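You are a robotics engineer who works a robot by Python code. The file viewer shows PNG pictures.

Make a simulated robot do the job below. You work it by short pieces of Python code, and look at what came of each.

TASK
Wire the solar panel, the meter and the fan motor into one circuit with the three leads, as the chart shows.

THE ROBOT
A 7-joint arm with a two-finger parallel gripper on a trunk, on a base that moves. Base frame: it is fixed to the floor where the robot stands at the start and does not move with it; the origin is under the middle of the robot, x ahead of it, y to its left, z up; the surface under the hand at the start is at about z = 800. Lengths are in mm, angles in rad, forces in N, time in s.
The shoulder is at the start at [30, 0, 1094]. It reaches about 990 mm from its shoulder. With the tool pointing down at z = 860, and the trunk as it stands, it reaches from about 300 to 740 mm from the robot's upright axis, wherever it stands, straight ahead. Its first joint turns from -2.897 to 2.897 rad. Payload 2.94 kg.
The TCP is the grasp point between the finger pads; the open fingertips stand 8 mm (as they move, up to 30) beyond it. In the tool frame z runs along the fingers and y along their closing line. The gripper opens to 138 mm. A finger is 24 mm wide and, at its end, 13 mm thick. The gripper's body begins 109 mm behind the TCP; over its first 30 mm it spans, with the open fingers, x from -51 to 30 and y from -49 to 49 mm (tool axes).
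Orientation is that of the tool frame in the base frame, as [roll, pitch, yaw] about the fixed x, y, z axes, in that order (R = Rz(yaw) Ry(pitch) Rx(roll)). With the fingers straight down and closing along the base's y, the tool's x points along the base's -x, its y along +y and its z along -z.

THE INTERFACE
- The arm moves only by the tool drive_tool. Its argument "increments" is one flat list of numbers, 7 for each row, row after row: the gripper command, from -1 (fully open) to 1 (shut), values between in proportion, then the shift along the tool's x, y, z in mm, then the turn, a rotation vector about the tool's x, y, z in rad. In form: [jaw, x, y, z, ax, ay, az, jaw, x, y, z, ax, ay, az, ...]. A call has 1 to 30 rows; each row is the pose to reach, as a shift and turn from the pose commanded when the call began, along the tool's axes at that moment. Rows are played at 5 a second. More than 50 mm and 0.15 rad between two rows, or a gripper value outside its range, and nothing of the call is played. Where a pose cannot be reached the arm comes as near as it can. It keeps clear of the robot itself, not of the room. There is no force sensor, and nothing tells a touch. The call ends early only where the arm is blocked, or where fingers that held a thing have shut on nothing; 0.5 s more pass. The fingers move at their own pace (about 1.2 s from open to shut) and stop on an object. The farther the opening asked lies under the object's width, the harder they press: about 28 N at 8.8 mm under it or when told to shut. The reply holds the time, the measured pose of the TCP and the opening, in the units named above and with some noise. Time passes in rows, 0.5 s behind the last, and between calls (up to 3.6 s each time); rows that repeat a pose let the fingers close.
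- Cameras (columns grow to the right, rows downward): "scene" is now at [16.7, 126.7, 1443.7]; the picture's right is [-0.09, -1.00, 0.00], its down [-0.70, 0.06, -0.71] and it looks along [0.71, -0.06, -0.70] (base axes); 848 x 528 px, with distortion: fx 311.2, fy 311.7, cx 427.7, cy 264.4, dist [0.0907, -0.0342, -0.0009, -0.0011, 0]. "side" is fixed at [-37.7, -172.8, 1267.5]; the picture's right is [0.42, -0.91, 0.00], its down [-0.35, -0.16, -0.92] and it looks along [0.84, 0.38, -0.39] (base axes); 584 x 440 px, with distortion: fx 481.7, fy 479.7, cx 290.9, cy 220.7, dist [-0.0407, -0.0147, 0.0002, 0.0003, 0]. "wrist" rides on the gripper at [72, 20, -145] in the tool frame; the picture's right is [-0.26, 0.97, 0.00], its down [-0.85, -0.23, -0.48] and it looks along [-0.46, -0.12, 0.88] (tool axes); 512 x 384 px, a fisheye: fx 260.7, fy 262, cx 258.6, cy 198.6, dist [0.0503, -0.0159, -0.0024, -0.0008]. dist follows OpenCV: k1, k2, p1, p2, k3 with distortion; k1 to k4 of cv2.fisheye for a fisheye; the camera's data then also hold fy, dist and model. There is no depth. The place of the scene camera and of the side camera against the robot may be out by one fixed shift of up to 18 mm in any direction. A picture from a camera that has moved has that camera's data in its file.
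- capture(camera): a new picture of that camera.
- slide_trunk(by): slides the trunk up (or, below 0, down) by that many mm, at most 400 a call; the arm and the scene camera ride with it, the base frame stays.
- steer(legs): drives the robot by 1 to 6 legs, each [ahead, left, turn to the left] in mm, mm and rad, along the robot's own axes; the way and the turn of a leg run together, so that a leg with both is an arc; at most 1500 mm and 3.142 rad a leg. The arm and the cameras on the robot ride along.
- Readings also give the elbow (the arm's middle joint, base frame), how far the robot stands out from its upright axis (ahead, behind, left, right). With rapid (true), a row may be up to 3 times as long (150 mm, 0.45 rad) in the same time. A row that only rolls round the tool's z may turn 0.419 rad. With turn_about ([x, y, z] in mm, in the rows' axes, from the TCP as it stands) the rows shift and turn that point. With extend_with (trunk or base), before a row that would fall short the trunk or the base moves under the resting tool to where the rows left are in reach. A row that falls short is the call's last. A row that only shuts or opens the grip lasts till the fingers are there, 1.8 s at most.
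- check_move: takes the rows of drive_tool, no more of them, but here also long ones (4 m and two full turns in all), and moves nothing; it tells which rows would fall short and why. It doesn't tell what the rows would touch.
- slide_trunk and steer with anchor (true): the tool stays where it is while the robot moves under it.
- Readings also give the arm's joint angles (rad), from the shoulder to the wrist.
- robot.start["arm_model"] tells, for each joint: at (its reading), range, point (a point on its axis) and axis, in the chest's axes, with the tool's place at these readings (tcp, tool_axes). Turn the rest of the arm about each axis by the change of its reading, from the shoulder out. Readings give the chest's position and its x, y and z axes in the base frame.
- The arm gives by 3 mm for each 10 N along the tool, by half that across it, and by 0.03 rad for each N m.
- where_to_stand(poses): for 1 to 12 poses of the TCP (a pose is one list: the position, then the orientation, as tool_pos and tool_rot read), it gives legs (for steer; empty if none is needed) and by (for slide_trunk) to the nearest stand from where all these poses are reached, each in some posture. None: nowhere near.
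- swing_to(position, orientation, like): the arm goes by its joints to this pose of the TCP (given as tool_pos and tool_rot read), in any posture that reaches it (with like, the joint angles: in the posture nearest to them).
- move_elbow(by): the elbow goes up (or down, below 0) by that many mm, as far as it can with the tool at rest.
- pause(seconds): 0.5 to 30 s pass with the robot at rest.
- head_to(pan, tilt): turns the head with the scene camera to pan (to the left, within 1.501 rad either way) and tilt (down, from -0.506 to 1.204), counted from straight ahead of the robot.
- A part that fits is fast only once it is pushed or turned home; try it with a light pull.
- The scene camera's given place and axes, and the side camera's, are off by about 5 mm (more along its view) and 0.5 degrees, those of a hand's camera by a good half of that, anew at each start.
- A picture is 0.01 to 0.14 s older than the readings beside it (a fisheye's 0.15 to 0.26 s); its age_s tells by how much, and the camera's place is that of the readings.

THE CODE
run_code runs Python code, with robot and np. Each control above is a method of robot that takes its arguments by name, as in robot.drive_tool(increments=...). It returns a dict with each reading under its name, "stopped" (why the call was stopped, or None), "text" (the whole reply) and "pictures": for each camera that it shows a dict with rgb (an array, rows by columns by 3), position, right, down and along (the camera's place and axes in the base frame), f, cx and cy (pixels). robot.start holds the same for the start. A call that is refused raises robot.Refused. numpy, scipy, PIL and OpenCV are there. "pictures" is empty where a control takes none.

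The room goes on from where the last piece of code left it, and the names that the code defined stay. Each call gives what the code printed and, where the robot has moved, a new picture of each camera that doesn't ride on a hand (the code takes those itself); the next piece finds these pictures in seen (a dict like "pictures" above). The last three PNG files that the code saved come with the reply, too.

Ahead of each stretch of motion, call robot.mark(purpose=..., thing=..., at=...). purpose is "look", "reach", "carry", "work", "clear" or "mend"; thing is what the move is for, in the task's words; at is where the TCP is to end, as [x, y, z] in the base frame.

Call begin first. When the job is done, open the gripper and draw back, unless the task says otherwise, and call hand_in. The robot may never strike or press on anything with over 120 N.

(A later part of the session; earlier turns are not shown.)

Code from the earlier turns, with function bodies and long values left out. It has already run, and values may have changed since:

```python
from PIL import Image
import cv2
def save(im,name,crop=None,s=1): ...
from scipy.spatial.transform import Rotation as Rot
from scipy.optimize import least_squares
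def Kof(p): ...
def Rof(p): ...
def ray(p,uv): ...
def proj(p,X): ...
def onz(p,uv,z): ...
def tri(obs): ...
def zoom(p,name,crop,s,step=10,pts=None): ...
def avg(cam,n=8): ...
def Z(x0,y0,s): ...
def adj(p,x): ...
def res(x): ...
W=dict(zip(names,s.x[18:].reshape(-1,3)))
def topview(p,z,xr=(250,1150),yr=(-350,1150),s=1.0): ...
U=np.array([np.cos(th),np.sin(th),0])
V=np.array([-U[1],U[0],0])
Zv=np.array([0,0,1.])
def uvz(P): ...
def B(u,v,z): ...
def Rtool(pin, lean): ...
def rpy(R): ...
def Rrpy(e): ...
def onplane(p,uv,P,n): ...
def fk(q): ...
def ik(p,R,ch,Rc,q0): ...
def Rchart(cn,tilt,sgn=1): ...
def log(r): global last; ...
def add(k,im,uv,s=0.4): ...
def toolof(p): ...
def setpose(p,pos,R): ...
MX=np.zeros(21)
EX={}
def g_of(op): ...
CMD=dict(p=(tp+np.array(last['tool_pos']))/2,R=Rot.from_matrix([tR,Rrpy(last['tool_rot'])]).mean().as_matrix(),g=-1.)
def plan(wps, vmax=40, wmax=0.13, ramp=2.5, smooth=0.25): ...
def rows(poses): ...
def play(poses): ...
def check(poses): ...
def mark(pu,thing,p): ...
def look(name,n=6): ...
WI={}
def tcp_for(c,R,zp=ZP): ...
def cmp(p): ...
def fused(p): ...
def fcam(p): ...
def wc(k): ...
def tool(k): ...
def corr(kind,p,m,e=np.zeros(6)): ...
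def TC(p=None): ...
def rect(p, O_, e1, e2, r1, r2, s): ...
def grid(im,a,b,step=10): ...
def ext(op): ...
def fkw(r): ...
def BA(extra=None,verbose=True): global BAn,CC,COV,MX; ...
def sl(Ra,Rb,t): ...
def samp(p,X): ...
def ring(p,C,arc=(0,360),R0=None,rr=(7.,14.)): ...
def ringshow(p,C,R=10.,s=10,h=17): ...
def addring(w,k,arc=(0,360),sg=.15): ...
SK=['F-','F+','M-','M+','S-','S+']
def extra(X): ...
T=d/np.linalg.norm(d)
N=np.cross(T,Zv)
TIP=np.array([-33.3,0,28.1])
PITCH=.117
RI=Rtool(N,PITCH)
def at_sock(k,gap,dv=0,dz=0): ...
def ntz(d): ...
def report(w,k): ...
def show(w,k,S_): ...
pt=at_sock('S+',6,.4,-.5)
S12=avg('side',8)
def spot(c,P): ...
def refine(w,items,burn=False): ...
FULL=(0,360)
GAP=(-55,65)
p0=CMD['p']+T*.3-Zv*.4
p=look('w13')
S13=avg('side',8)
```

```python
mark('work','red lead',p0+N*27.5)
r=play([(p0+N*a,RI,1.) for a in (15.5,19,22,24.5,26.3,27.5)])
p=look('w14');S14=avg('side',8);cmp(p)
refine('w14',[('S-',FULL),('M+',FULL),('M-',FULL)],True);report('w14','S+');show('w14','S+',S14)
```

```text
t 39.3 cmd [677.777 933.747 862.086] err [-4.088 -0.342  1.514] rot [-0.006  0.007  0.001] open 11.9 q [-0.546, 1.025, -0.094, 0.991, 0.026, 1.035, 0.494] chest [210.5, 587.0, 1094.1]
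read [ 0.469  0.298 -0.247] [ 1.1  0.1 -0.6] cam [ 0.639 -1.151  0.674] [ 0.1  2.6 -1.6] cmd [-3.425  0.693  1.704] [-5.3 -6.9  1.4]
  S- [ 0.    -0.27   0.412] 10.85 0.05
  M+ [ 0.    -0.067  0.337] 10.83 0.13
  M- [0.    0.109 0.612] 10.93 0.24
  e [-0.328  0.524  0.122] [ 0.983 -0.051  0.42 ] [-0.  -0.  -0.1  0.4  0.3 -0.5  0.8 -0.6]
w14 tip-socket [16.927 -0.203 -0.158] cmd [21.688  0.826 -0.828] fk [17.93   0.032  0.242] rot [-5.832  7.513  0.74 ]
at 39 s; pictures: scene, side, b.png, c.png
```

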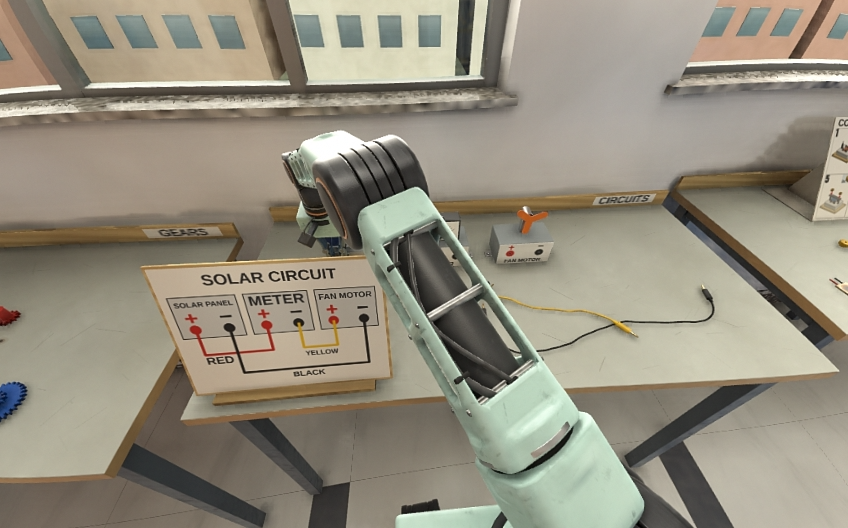

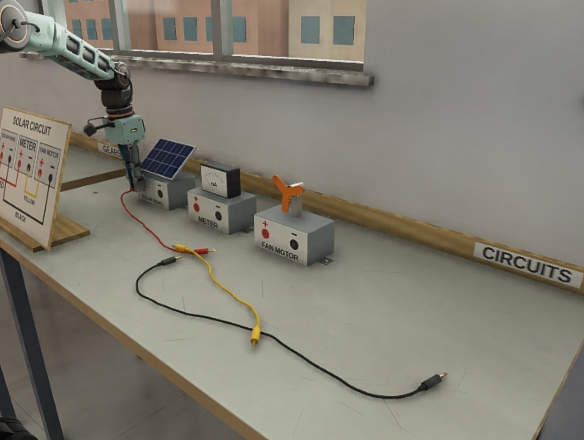

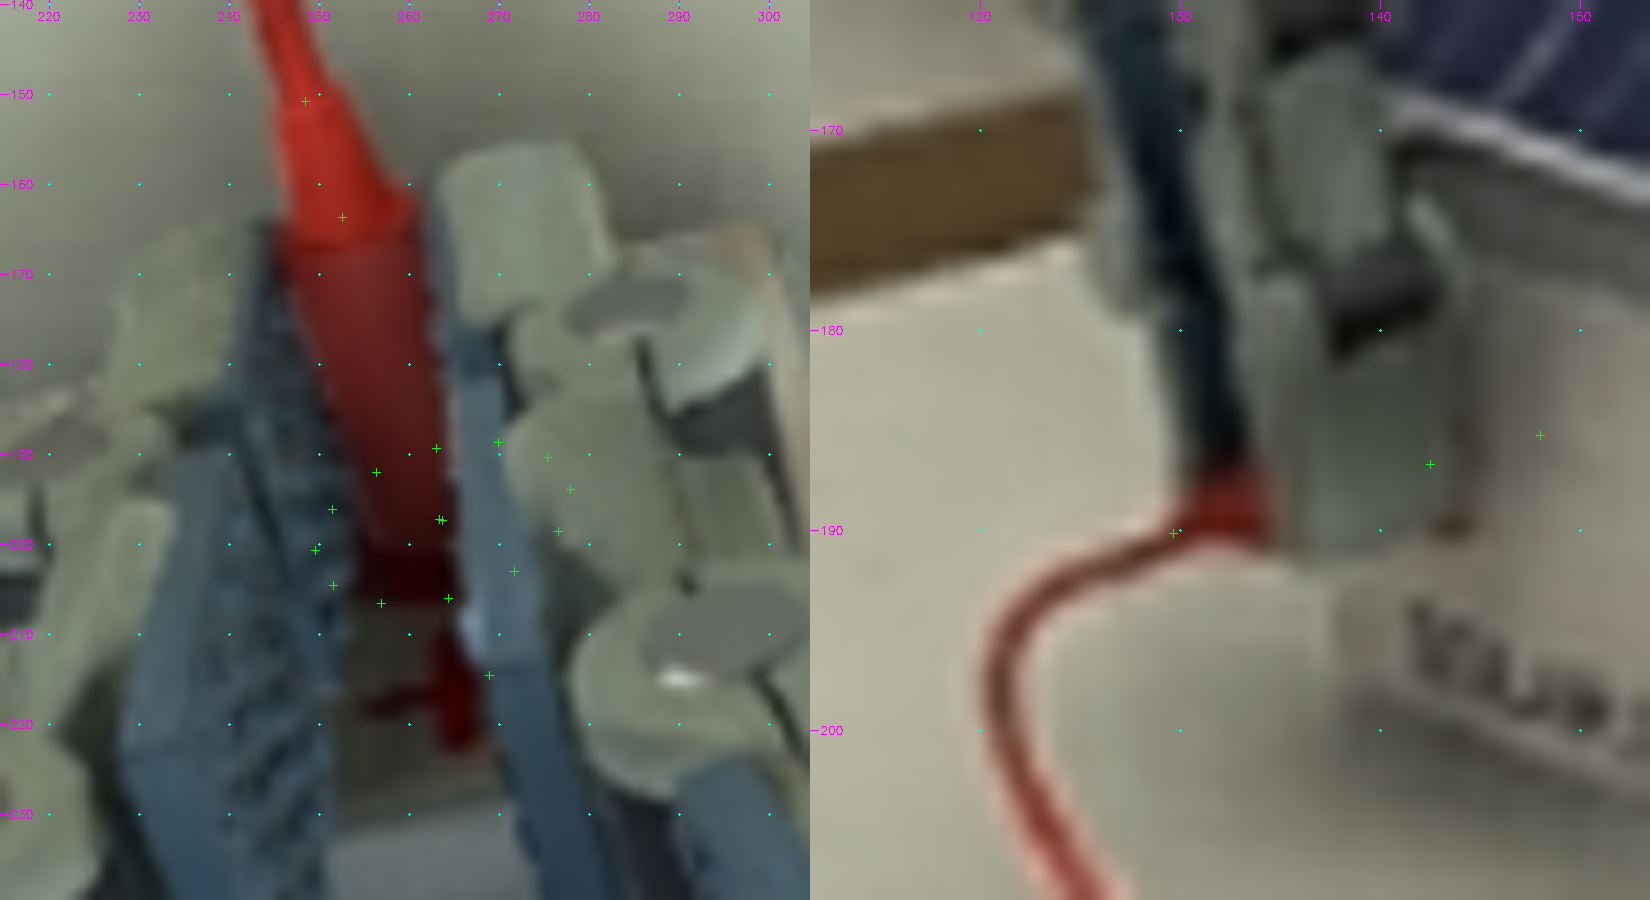

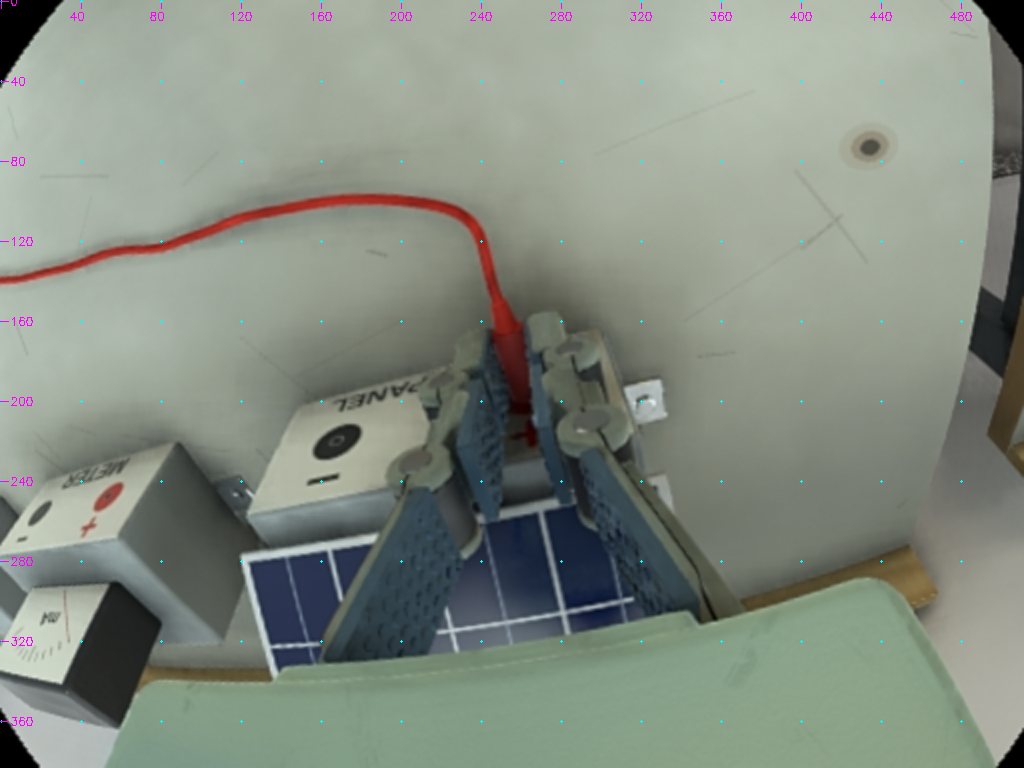

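```python
def plugshift(w,ref):
    # shift of the plug's rear in the hand picture, px
    def m(k):
        a=WI[k]['rgb'][144:172,240:262];s=(a.max(-1)-a.min(-1))/(a.sum(-1)+1);return s.astype(np.float32)
    M=np.eye(2,3,dtype=np.float32)
    try: cv2.findTransformECC(m(ref),m(w),M,cv2.MOTION_TRANSLATION,(3,50,1e-4),None,1)
    except Exception as e: return None
    return M[:,2]
mark('work','red lead',p0+N*29.5)
r=play([(p0+N*a,RI,1.) for a in (28.7,29.5)])
p=look('w15');refine('w15',[('S-',FULL),('M+',FULL),('M-',FULL)],True);report('w15','S+');print(plugshift('w14','w12'),plugshift('w15','w12'))
mark('work','red lead',p0+N*22.3)
r=play([(p0+N*a,RI,1.) for a in (26.5,24,22.3)])
p=look('w16');refine('w16',[('S-',FULL),('M+',FULL),('M-',FULL)],True);report('w16','S+');print(plugshift('w16','w12'))
Image.fromarray(np.hstack([zoom(255*(WI[k]['rgb']/255)**.6,None,(235,140,280,230),9) for k in ['w12','w14','w15','w16']])).save('b.png')
```

```text
t 40.0 cmd [679.776 933.724 862.086] err [-5.532 -1.511  1.014] rot [-0.006  0.009  0.003] open 11.9 q [-0.545, 1.031, -0.093, 0.979, 0.026, 1.044, 0.494] chest [210.0, 587.1, 1094.1]
  S- [ 0.    -0.168  0.241] 10.87 0.07
  M+ [-0.    -0.043  0.294] 10.83 0.13
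  M- [-0.     0.203  0.522] 10.79 0.2
  e [-0.101  0.256 -0.024] [ 0.655 -0.105 -0.074] [ 0.   0.   0.   0.2  0.1 -0.3  0.3 -0.2]
w15 tip-socket [18.015 -0.144 -0.066] cmd [23.688  0.826 -0.828] fk [18.096  0.615  0.452] rot [-6.417  8.992  0.868]
[-0.098 -0.316] [-0.096 -0.3  ]
t 40.8 cmd [672.577 933.807 862.086] err [ 1.38  -1.679  0.714] rot [-0.004 -0.001  0.002] open 11.9 q [-0.55, 1.012, -0.096, 1.014, 0.024, 1.014, 0.499] chest [211.9, 586.6, 1093.5]
  S- [-0.    -0.583  0.103] 10.86 0.14
  M+ [-0.    -0.987 -0.412] 10.83 0.13
  M- [-0.    -1.239 -0.647] 10.89 0.29
  e [-0.22   0.687  0.105] [-0.519  0.334  1.276] [ 0.2 -0.4  0.2  0.2 -0.2  0.4  0.4 -0.6]
w16 tip-socket [18.061 -0.169  0.116] cmd [16.488  0.826 -0.828] fk [18.88   0.287  0.501] rot [-3.957 -2.757  0.228]
[-0.082 -0.301]
at 41 s; pictures: scene, side, b.png
```

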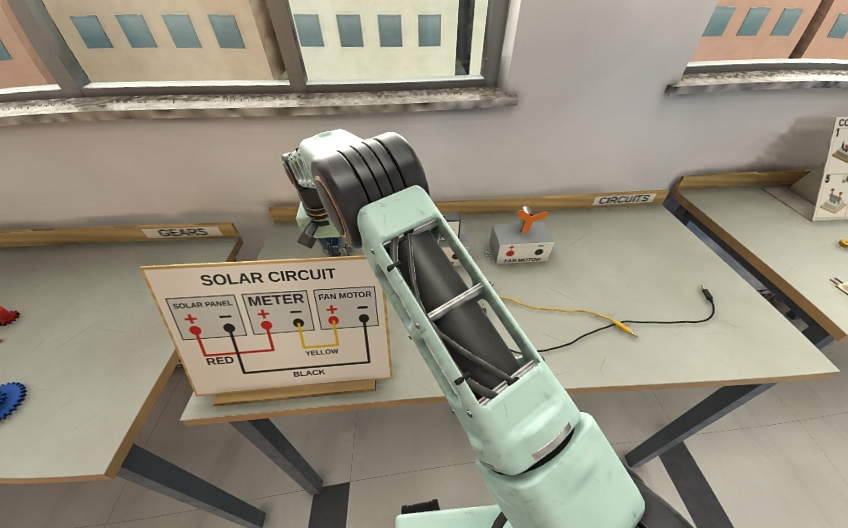

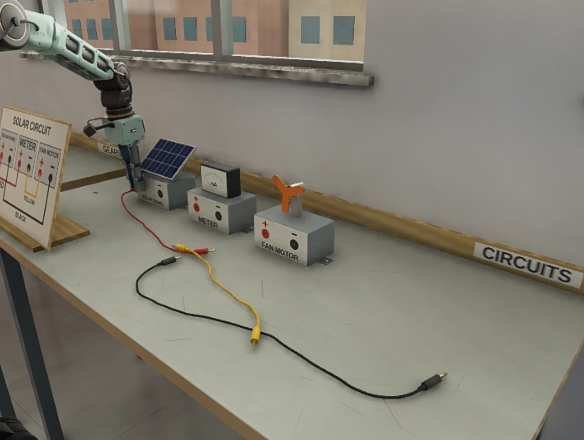

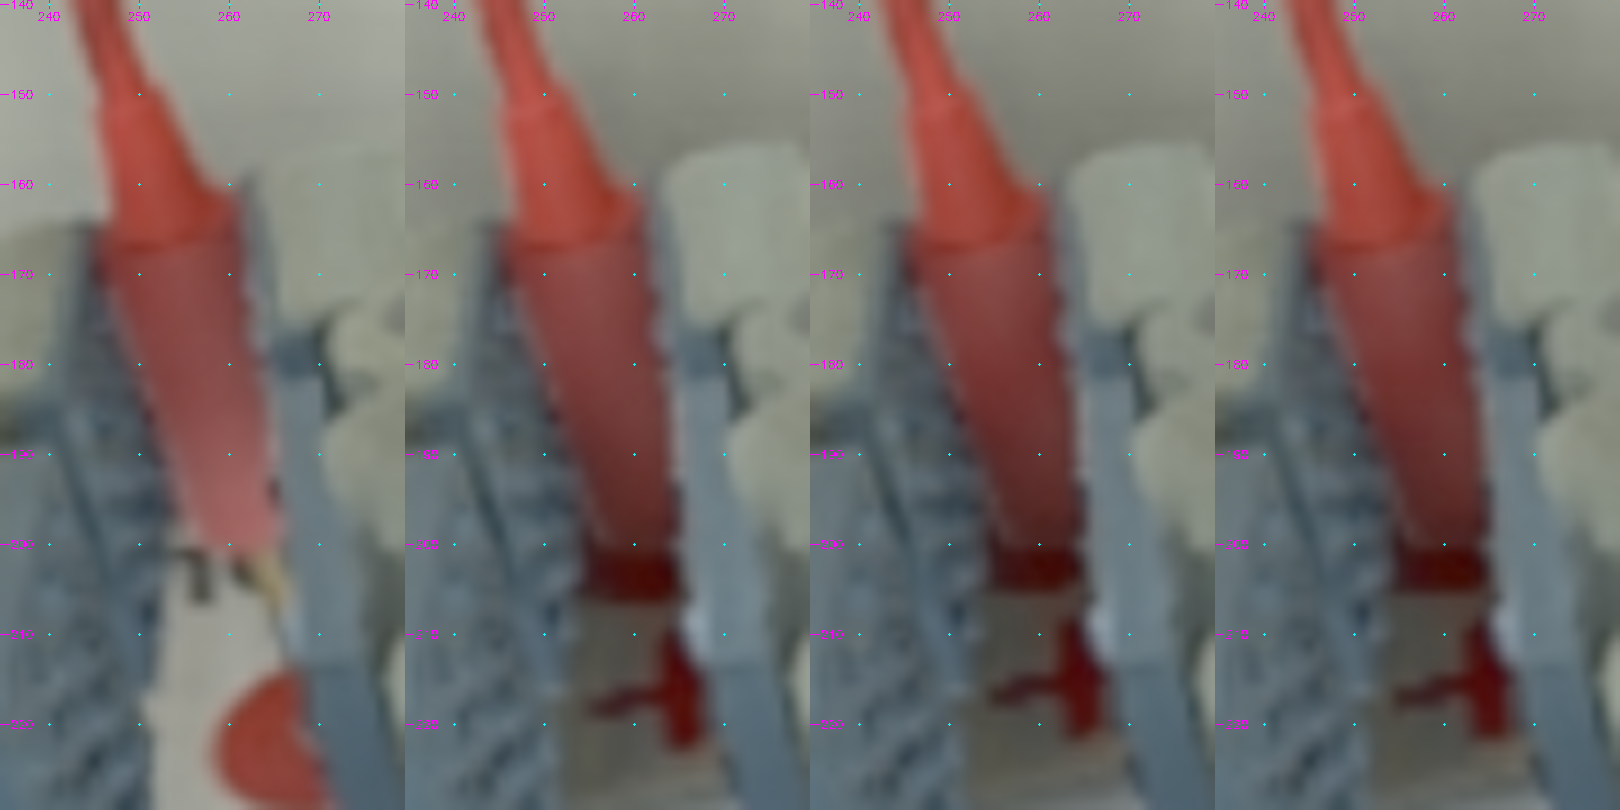

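```python
S16=avg('side',8)
def sic(S_): c=dict(CC['si']);c['rgb']=S_['rgb'];return c
def top(c,ur,vr,s,z=804,step=20):
    # u up, v to the left
    im,a,b=rect(c,Zv*z,-V,U,(-vr[1],-vr[0]),ur,s);return grid(im,a,b,step)
zoom(S16,'a.png',(150,225,240,285),14)
Image.fromarray(top(sic(S16),(320,720),(-20,980),1.6,804,50)).save('b.png')
```

```text
at 41 s; pictures: a.png, b.png
```

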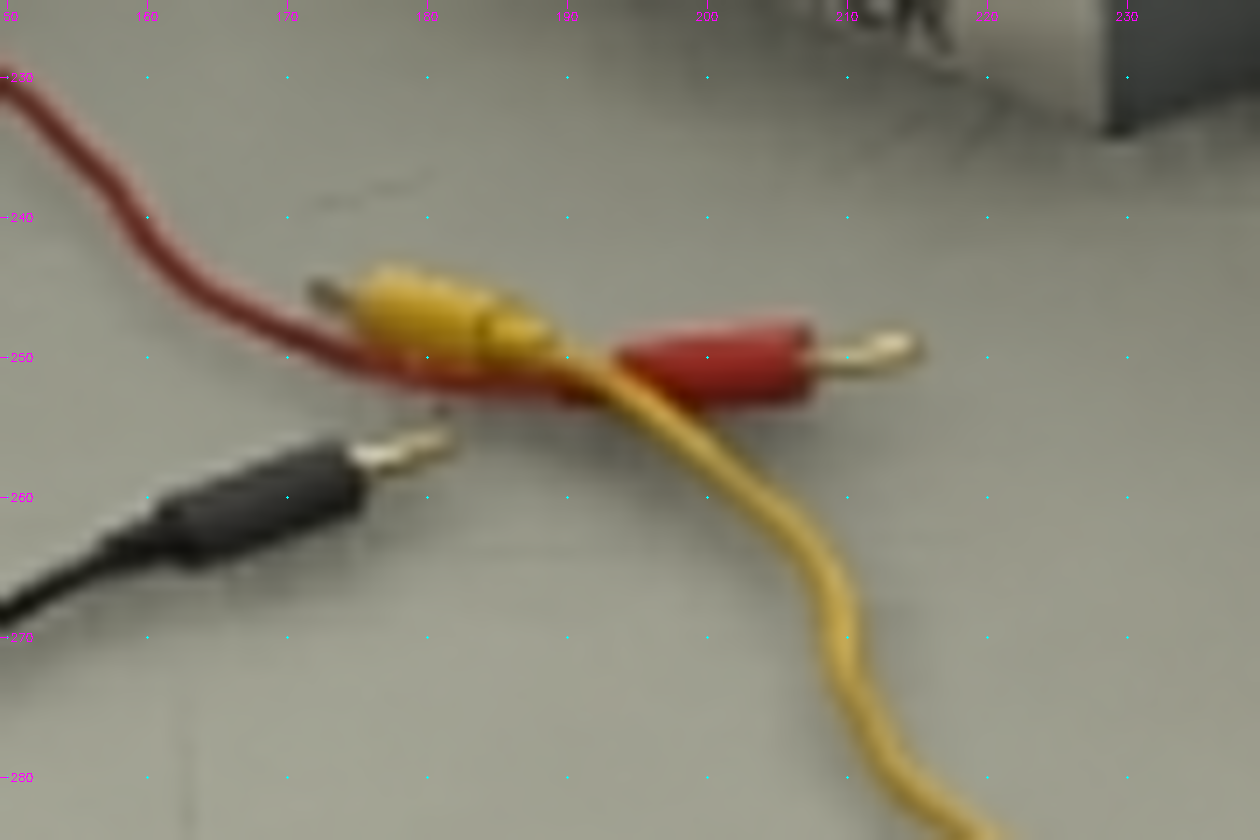

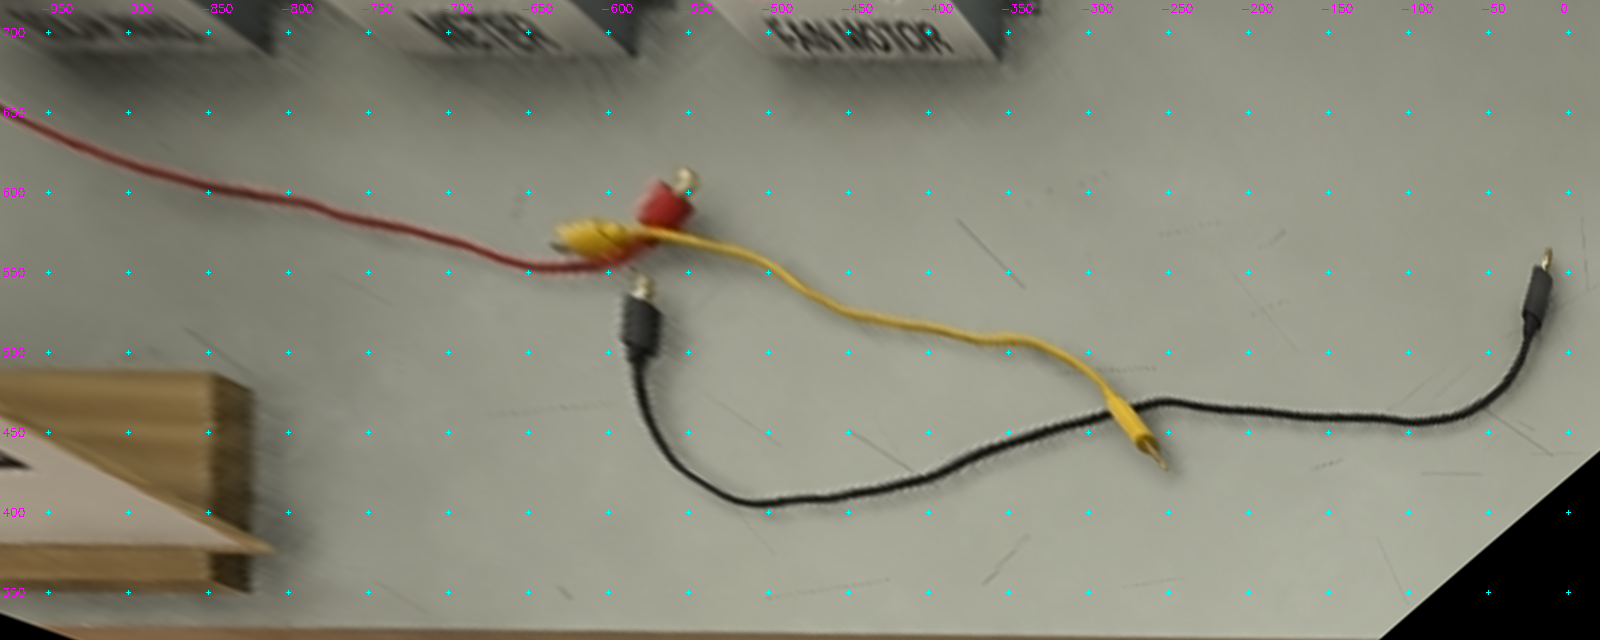

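```python
pr=p0+N*24.6
mark('clear','red lead',pr-RI[:,2]*50)
Rl=Rot.from_euler('z',-.3).as_matrix()@RI
r=play([(pr,RI,1.),(pr,RI,g_of(24))])
p=look('w17');zoom(255*(p['rgb']/255)**.6,'a.png',(215,140,305,230),9)
mark('reach','yellow lead',B(605,670,915))
r=play(plan([(pr-RI[:,2]*42-N*8,RI,g_of(24)),(B(605,670,915),Rl,g_of(24))],vmax=36))
p=look('w18');cmp(p);S18=avg('side',8);SC18=avg('scene',6)
zoom(p,'c.png',(0,0,512,384),2.5,20)
Image.fromarray(np.hstack([top(c,(500,630),(520,660),6,806,10) for c in (wc('w18'),sic(S18))])).save('b.png')
```

```text
t 41.5 cmd [674.877 933.781 862.086] err [-0.308 -0.536 -0.686] rot [-0.004 -0.001  0.002] open 23.7 q [-0.55, 1.014, -0.096, 1.016, 0.024, 1.009, 0.497] chest [211.6, 586.8, 1093.6]
t 44.4 cmd [605. 670. 915.] err [-1.2   0.29 -0.9 ] rot [ 0.002 -0.004 -0.004] open 23.7 q [-0.258, 0.559, -0.183, 1.714, 0.072, 0.768, 0.368] chest [211.7, 586.8, 1093.6]
read [ 0.739 -0.995 -0.248] [-2.  -1.5  1.1] cam [ 0.164 -1.546 -0.541] [-0.5  0.4 -0.9] cmd [-0.59  -0.899 -0.996] [ 1.1  1.5 -2.9]
at 44 s; pictures: scene, side, a.png, c.png, b.png
```

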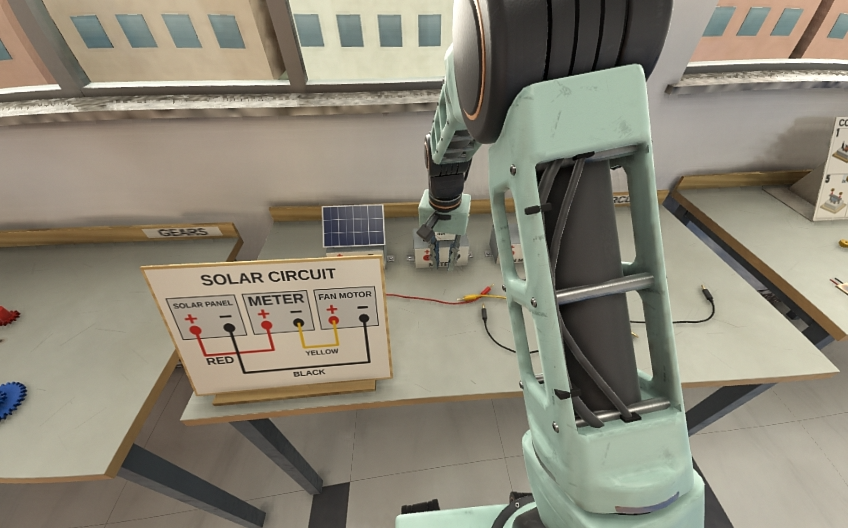

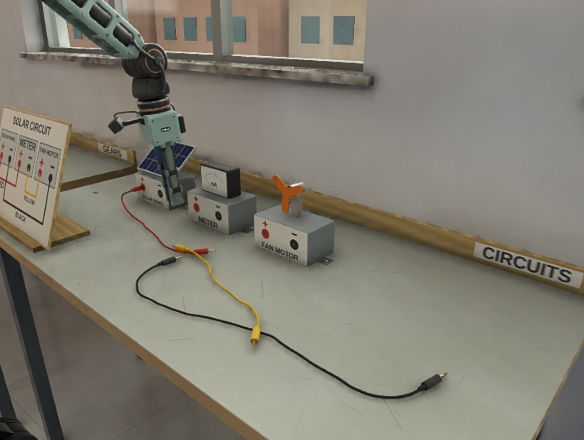

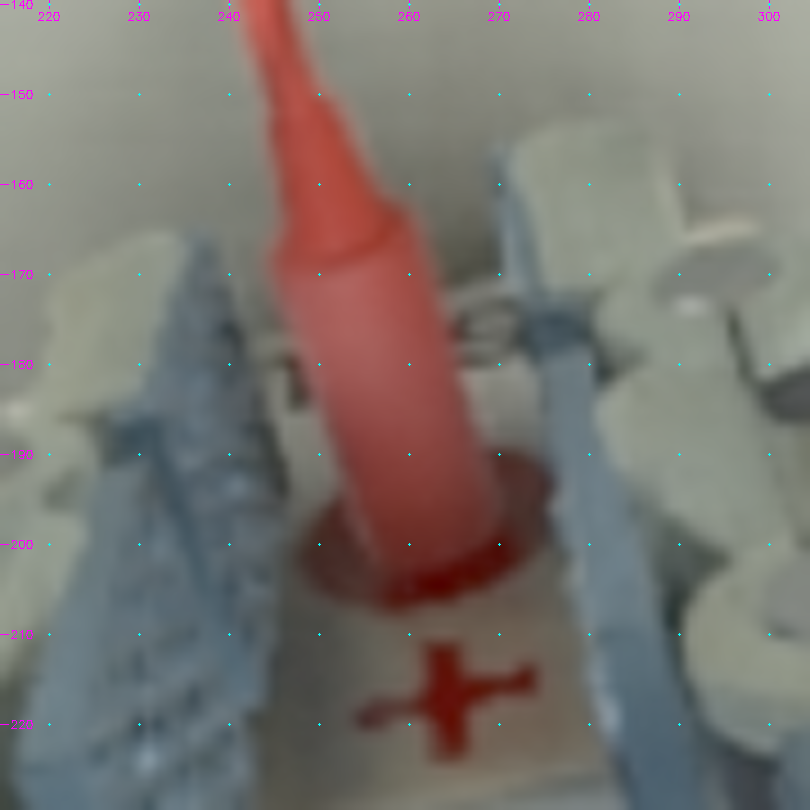

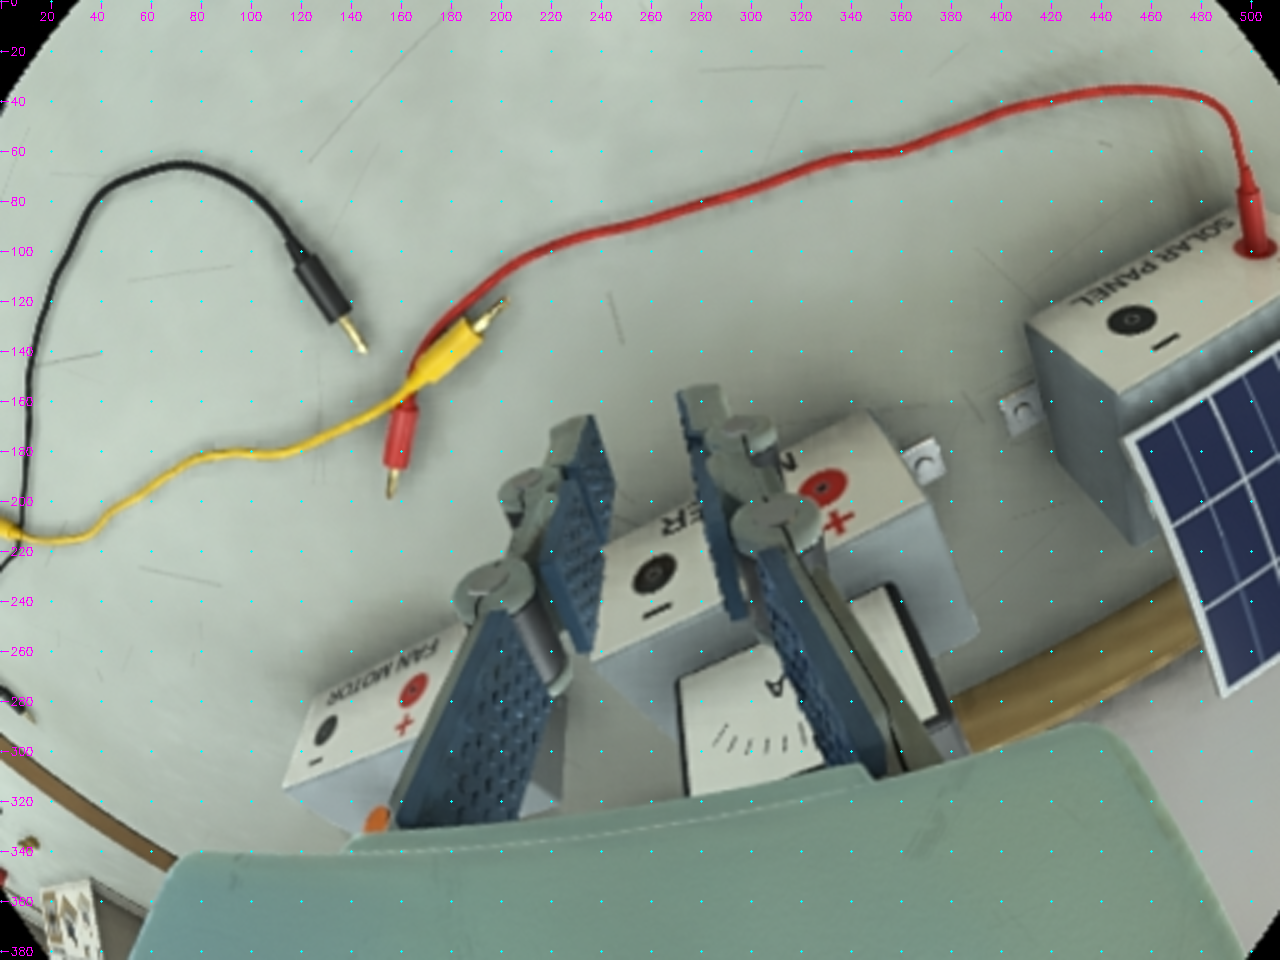

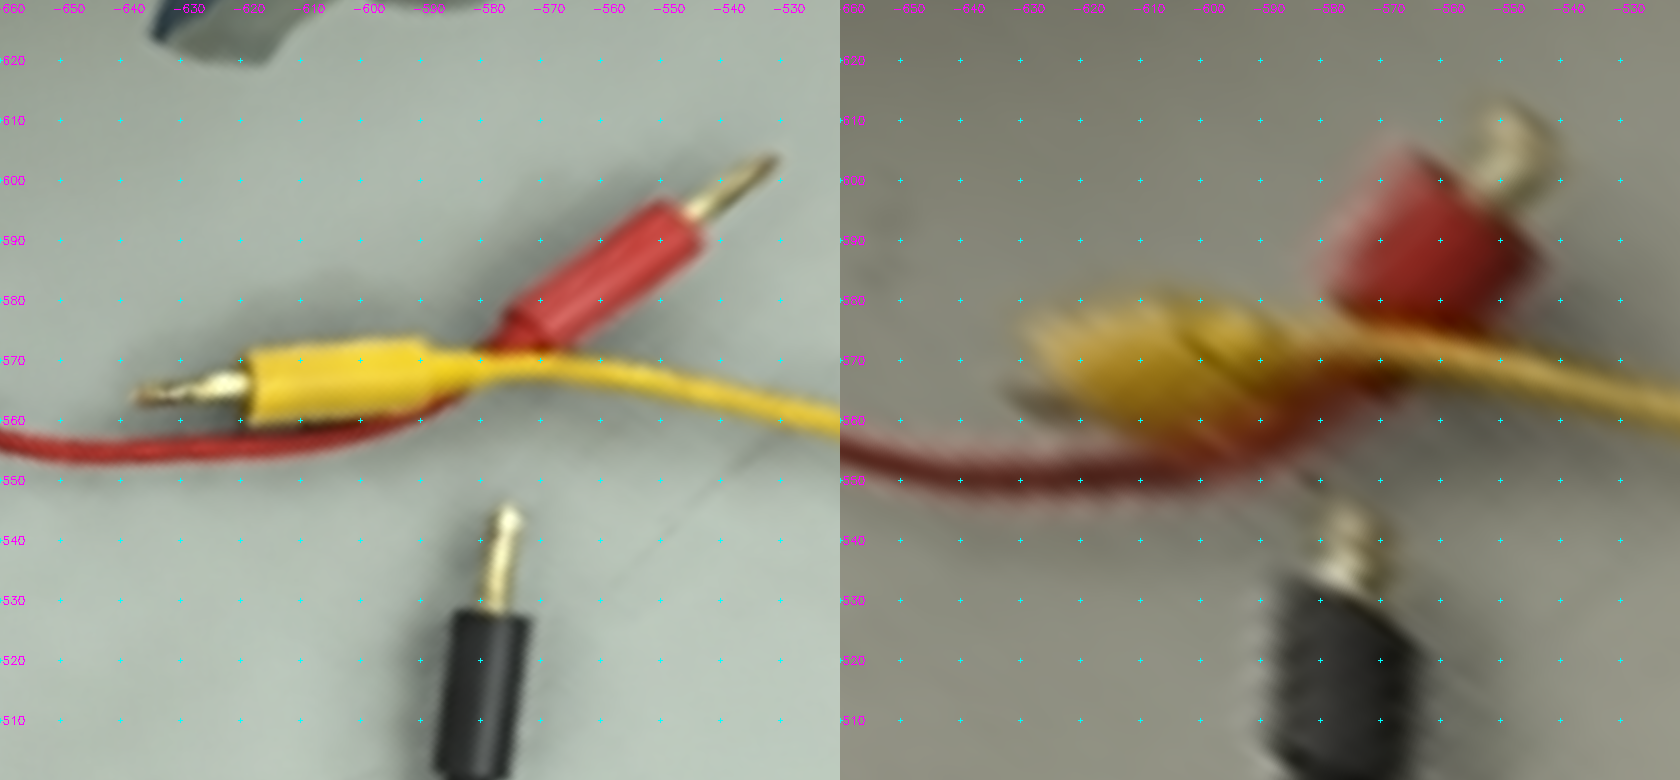

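```python
refine('w18',[('S-',FULL),('M-',FULL),('F+',FULL),('F-',FULL)])
def tri_top(items):
    # items: (camera, point as seen on a plane)
    return tri([(c,proj(c,P)) for c,P in items])
EX18=EX['w18'].copy();EX['w18']=np.zeros(6);c18=wc('w18');EX['w18']=EX18
a=Z(150,225,14);c18b=wc('w18')
R_={}
for k,P,uv in [('Ytip',B(564,638,806),a(310,288)),('Yfront',B(565.6,618.8,806),a(372,301)),('Yrear',B(567.8,589.8,806),a(503,332)),('Rtip',B(603.7,530.8,806),a(921,349)),('Rfront',B(593,547.5,806),a(805,361)),('Ktip',B(546,575,806),a(456,440)),('Kfront',B(527.5,577.8,806),a(349,467))]:
    X,e=tri([(c18b,proj(c18,P)),(CC['si'],uv)]);R_[k]=X;print(k,uvz(X),e)
dY=R_['Ytip']-R_['Yrear'];print(np.linalg.norm(dY),dY[2]/np.linalg.norm(dY));dY/=np.linalg.norm(dY);hY=dY*[1,1,0];hY/=np.linalg.norm(hY)
RY=Rtool(hY,0.0);cY=R_['Yfront']-dY*16.5;pY=cY.copy();pY[2]=804.3+28.6
mark('reach','yellow lead',pY)
r=play(plan([(pY+Zv*45,RY,g_of(24)),(pY+Zv*18,RY,g_of(22))],vmax=25,wmax=.14))
p=look('w19');cmp(p);S19=avg('side',8)
zoom(p,'c.png',(0,0,512,384),2.5,20)
nY=np.cross(Zv,hY)
Image.fromarray(np.vstack([grid(*rect(c,R_['Yfront'],dY,nY,(-55,30),(-15,15),11),5) for c in [wc('w18'),wc('w19'),sic(S18)]])).save('a.png')
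```

```text
S- [-0.    -0.406 -0.368] 10.87 0.13
  M- [-0.    -0.68  -1.982] 11.04 0.17
  F+ [-0.    -2.55  -2.963] 10.87 0.14
  F- [ 0.    -4.016 -3.494] 10.84 0.15
  e [0.639 0.075 0.663] [-1.439 -0.302  3.639] [ 0.1 -0.7 -0.5  0.6  0.4  0.4  0.7  0.4]
Ytip [565.809 636.359 802.962] [0.4, 0.4]
Yfront [565.988 618.88  806.663] [0.6, 0.6]
Yrear [568.509 590.764 809.118] [0.1, 0.1]
Rtip [602.974 534.834 811.904] [0.3, 0.3]
Rfront [592.997 549.344 809.069] [0.6, 0.6]
Ktip [546.949 573.87  804.993] [0.3, 0.3]
Kfront [529.054 576.724 806.039] [0.6, 0.6]
46.088479471692715 -0.13356950629548162
t 48.3 cmd [566.955 602.557 850.9  ] err [-0.713  0.104  0.4  ] rot [ 0.003 -0.    -0.004] open 23.7 q [0.236, 0.653, 0.262, 1.787, -0.232, 0.731, -1.484] chest [210.9, 587.2, 1095.6]
read [ 1.155 -0.845  0.132] [-0.5  0.9  1.3] cam [ 1.199 -0.544  0.814] [ 0.6 -0.  -0.2] cmd [ 1.3   -1.55   0.532] [-1.1  3.9 -3.1]
at 48 s; pictures: scene, side, c.png, a.png
```

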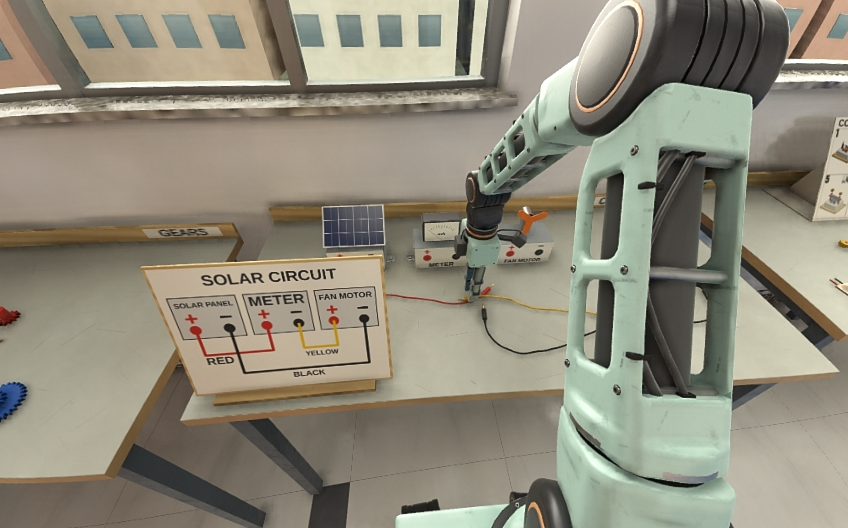

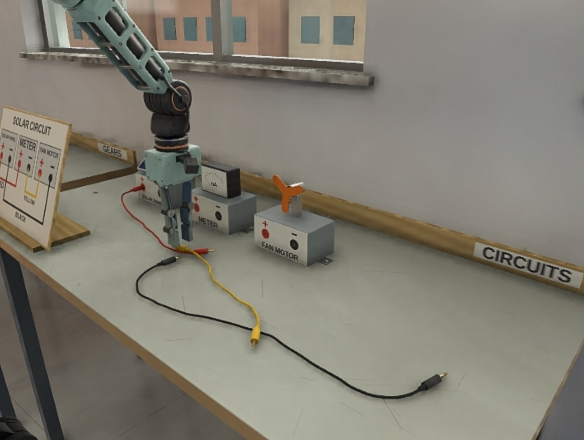

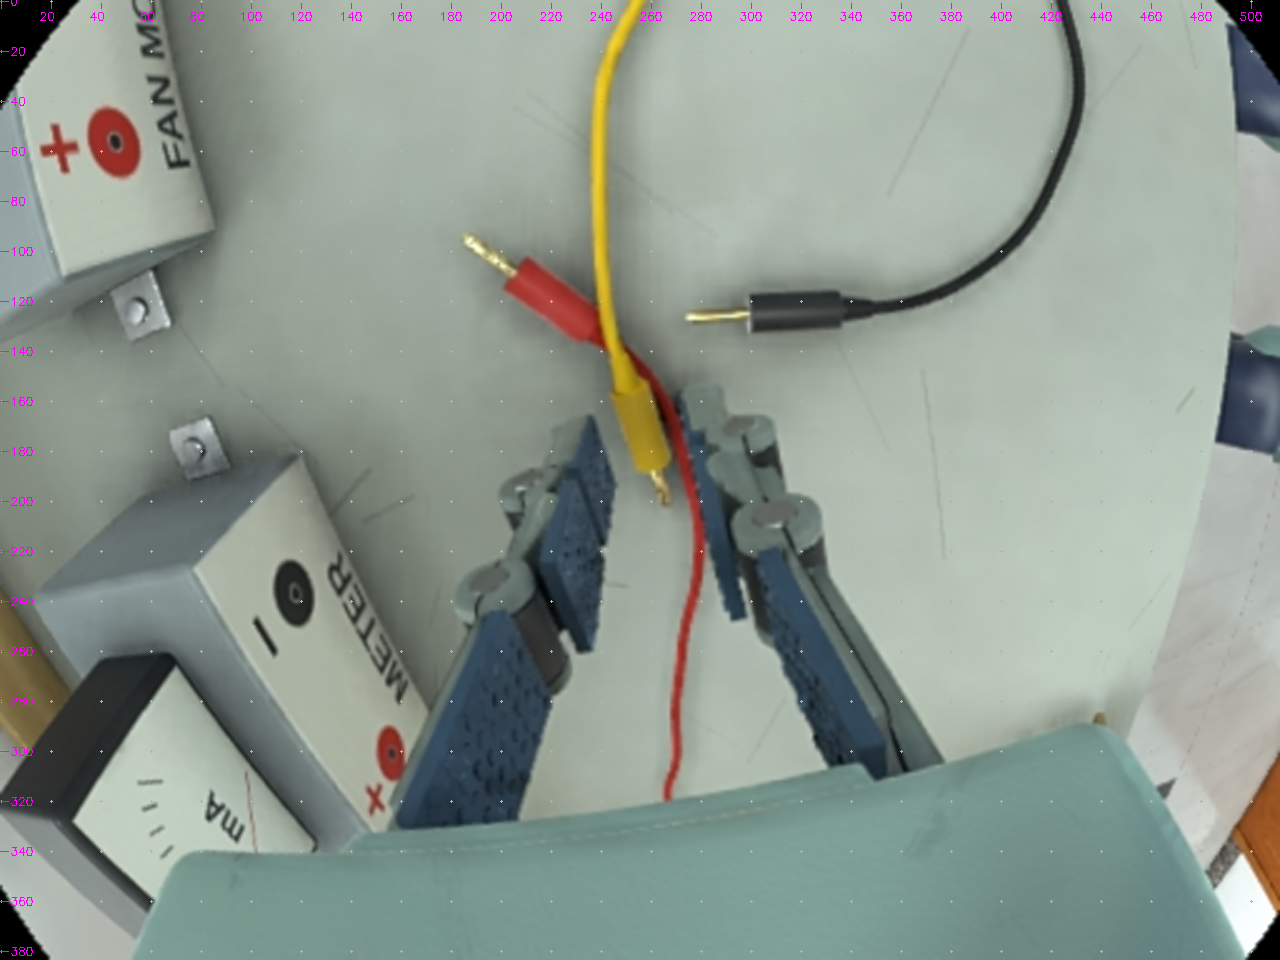

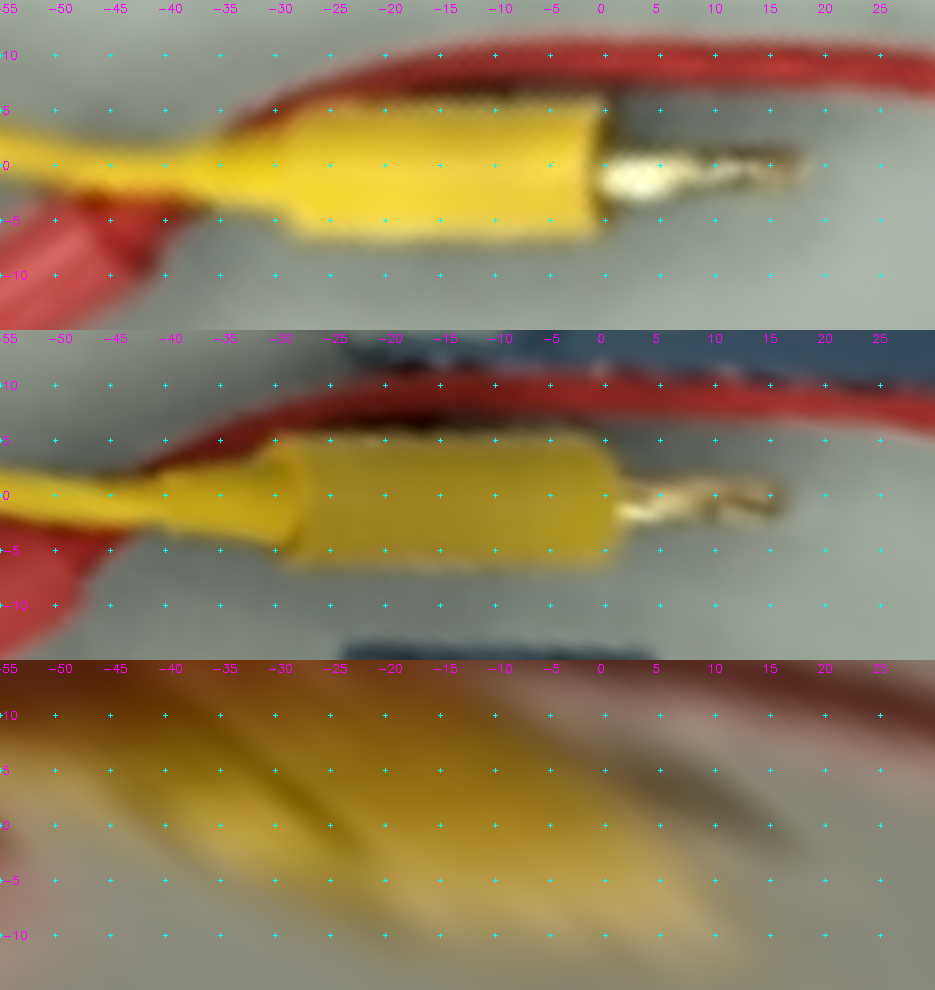

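```python
refine('w19',[('M-',FULL),('F+',FULL)])
BA(extra,False)
for k in SK+['burn']: print(k,uvz(W[k]))
print(ntz(EX['w18'][:3]),EX['w18'][3:]*1e3,ntz(EX['w19'][:3]),EX['w19'][3:]*1e3)
fY=R_['Yfront'].copy();fY[2]=806.0
Image.fromarray(np.vstack([grid(*rect(c,fY,dY,nY,(-45,25),(-13,13),16),5) for c in [wc('w18'),wc('w19')]])).save('a.png')
zoom(S18['rgb']*1.3,'b.png',(165,235,220,262),24,10,proj(CC['si'],[fY+dY*a for a in (18,0,-29,-39)]))
tp,tR=tool('w19');print(uvz(tp-CMD['p']),(fY-tp)@tR)
```

```text
M- [-0.    -0.156 -0.53 ] 10.97 0.08
  F+ [ 0.     0.302 -1.157] 10.93 0.04
  e [-0.283 -0.273  0.932] [-1.497 -0.328  0.899] [ 0.9  0.2 -1.  -0.4]
cost 106.9 dof 373 wrist [ 0.012 -1.157  0.308 -1.484  2.946  4.022] [0.282 0.342 0.363 1.095 0.814 0.611]
bad []
F- [686.227 392.656 838.845]
F+ [687.17  472.687 838.756]
M- [689.089 622.726 838.762]
M+ [690.011 702.701 838.861]
S- [691.813 852.628 838.874]
S+ [692.779 932.595 838.898]
burn [ 639.821 1099.856  799.136]
[ 0.811 -0.036  0.428] [-1.413 -0.281  2.876] [-0.007 -0.131  0.687] [-0.642 -0.331  0.224]
[-0.818  0.037  0.856] [-16.12   -0.649  45.811]
at 48 s; pictures: a.png, b.png
```

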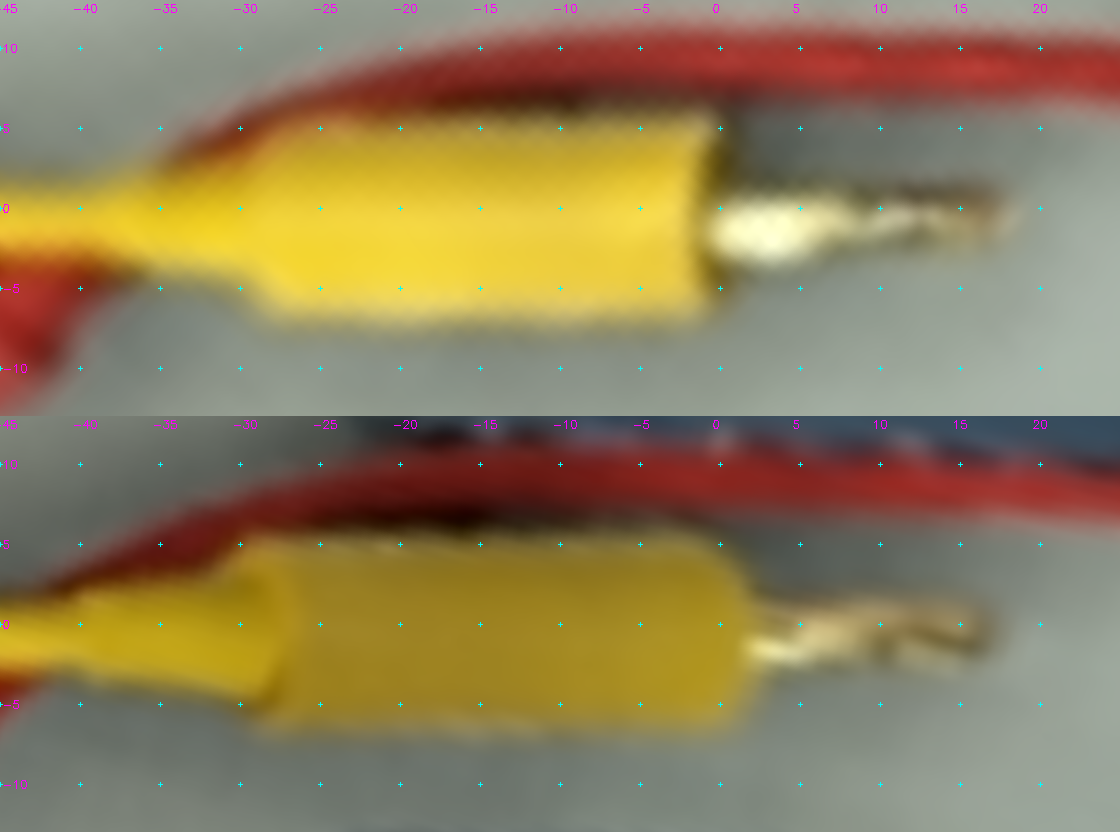

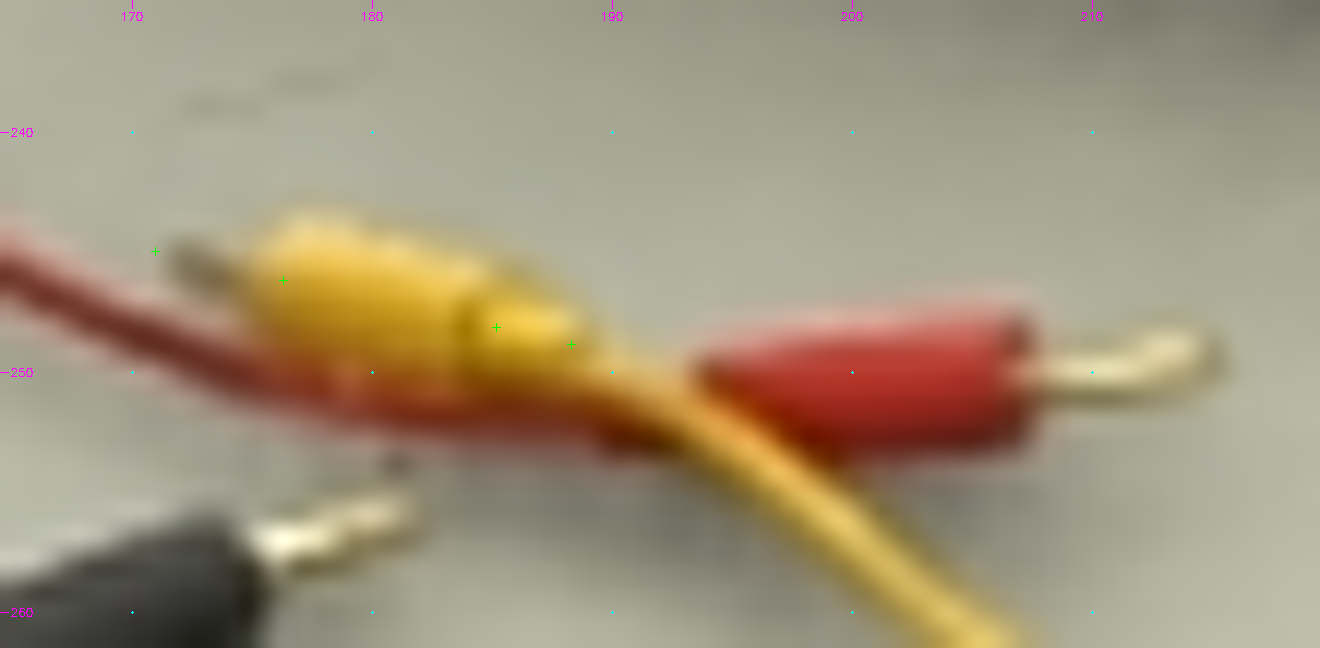

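```python
fY=fY-dY*.5-nY*.6
pY=CMD['p']+RY[:,0]*.9-RY[:,1]*1.2;pY[2]=831.4
mark('reach','yellow lead',pY)
r=play([(pY+Zv*15,RY,g_of(19)),(pY+Zv*8,RY,g_of(16)),(pY+Zv*3,RY,g_of(16)),(pY+Zv*.8,RY,g_of(16)),(pY+Zv*.2,RY,g_of(16)),(pY,RY,1.)])
p=look('w20');cmp(p);S20=avg('side',8)
refine('w20',[('M-',FULL),('F+',FULL)])
tp,tR=tool('w20');print(uvz(tp),(fY-tp)@tR,dY@tR)
Image.fromarray(np.vstack([grid(*rect(c,fY,dY,nY,(-45,25),(-13,13),16),5) for c in [wc('w19'),wc('w20')]])).save('a.png')
zoom(S20['rgb']*1.3,'b.png',(160,225,220,262),20,10,proj(CC['si'],[fY+dY*a for a in (18,0,-29,-39)]))
```

```text
t 49.9 cmd [568.206 601.729 831.4  ] err [-0.328  0.68   0.7  ] rot [ 0.003 -0.001 -0.005] open 11.9 q [0.23, 0.688, 0.251, 1.787, -0.244, 0.695, -1.477] chest [210.9, 587.2, 1095.6]
read [-0.134 -1.618  1.583] [-0.6 -0.1  1.6] cam [ 2.104 -0.722  3.392] [-1.   0.7 -1.5] cmd [ 0.565 -1.907  2.282] [-2.2  2.9 -3.8]
  M- [-0.    -0.484  0.628] 10.94 0.06
  F+ [0.    0.542 0.582] 10.88 0.02
  e [-0.826 -0.15   0.208] [-0.229 -0.148 -0.186] [ 0.4  0.3 -0.2 -0.4]
[566.547 601.107 832.351] [-17.214  -0.942  26.334] [-0.991  0.005  0.136]
at 50 s; pictures: scene, side, a.png, b.png
```

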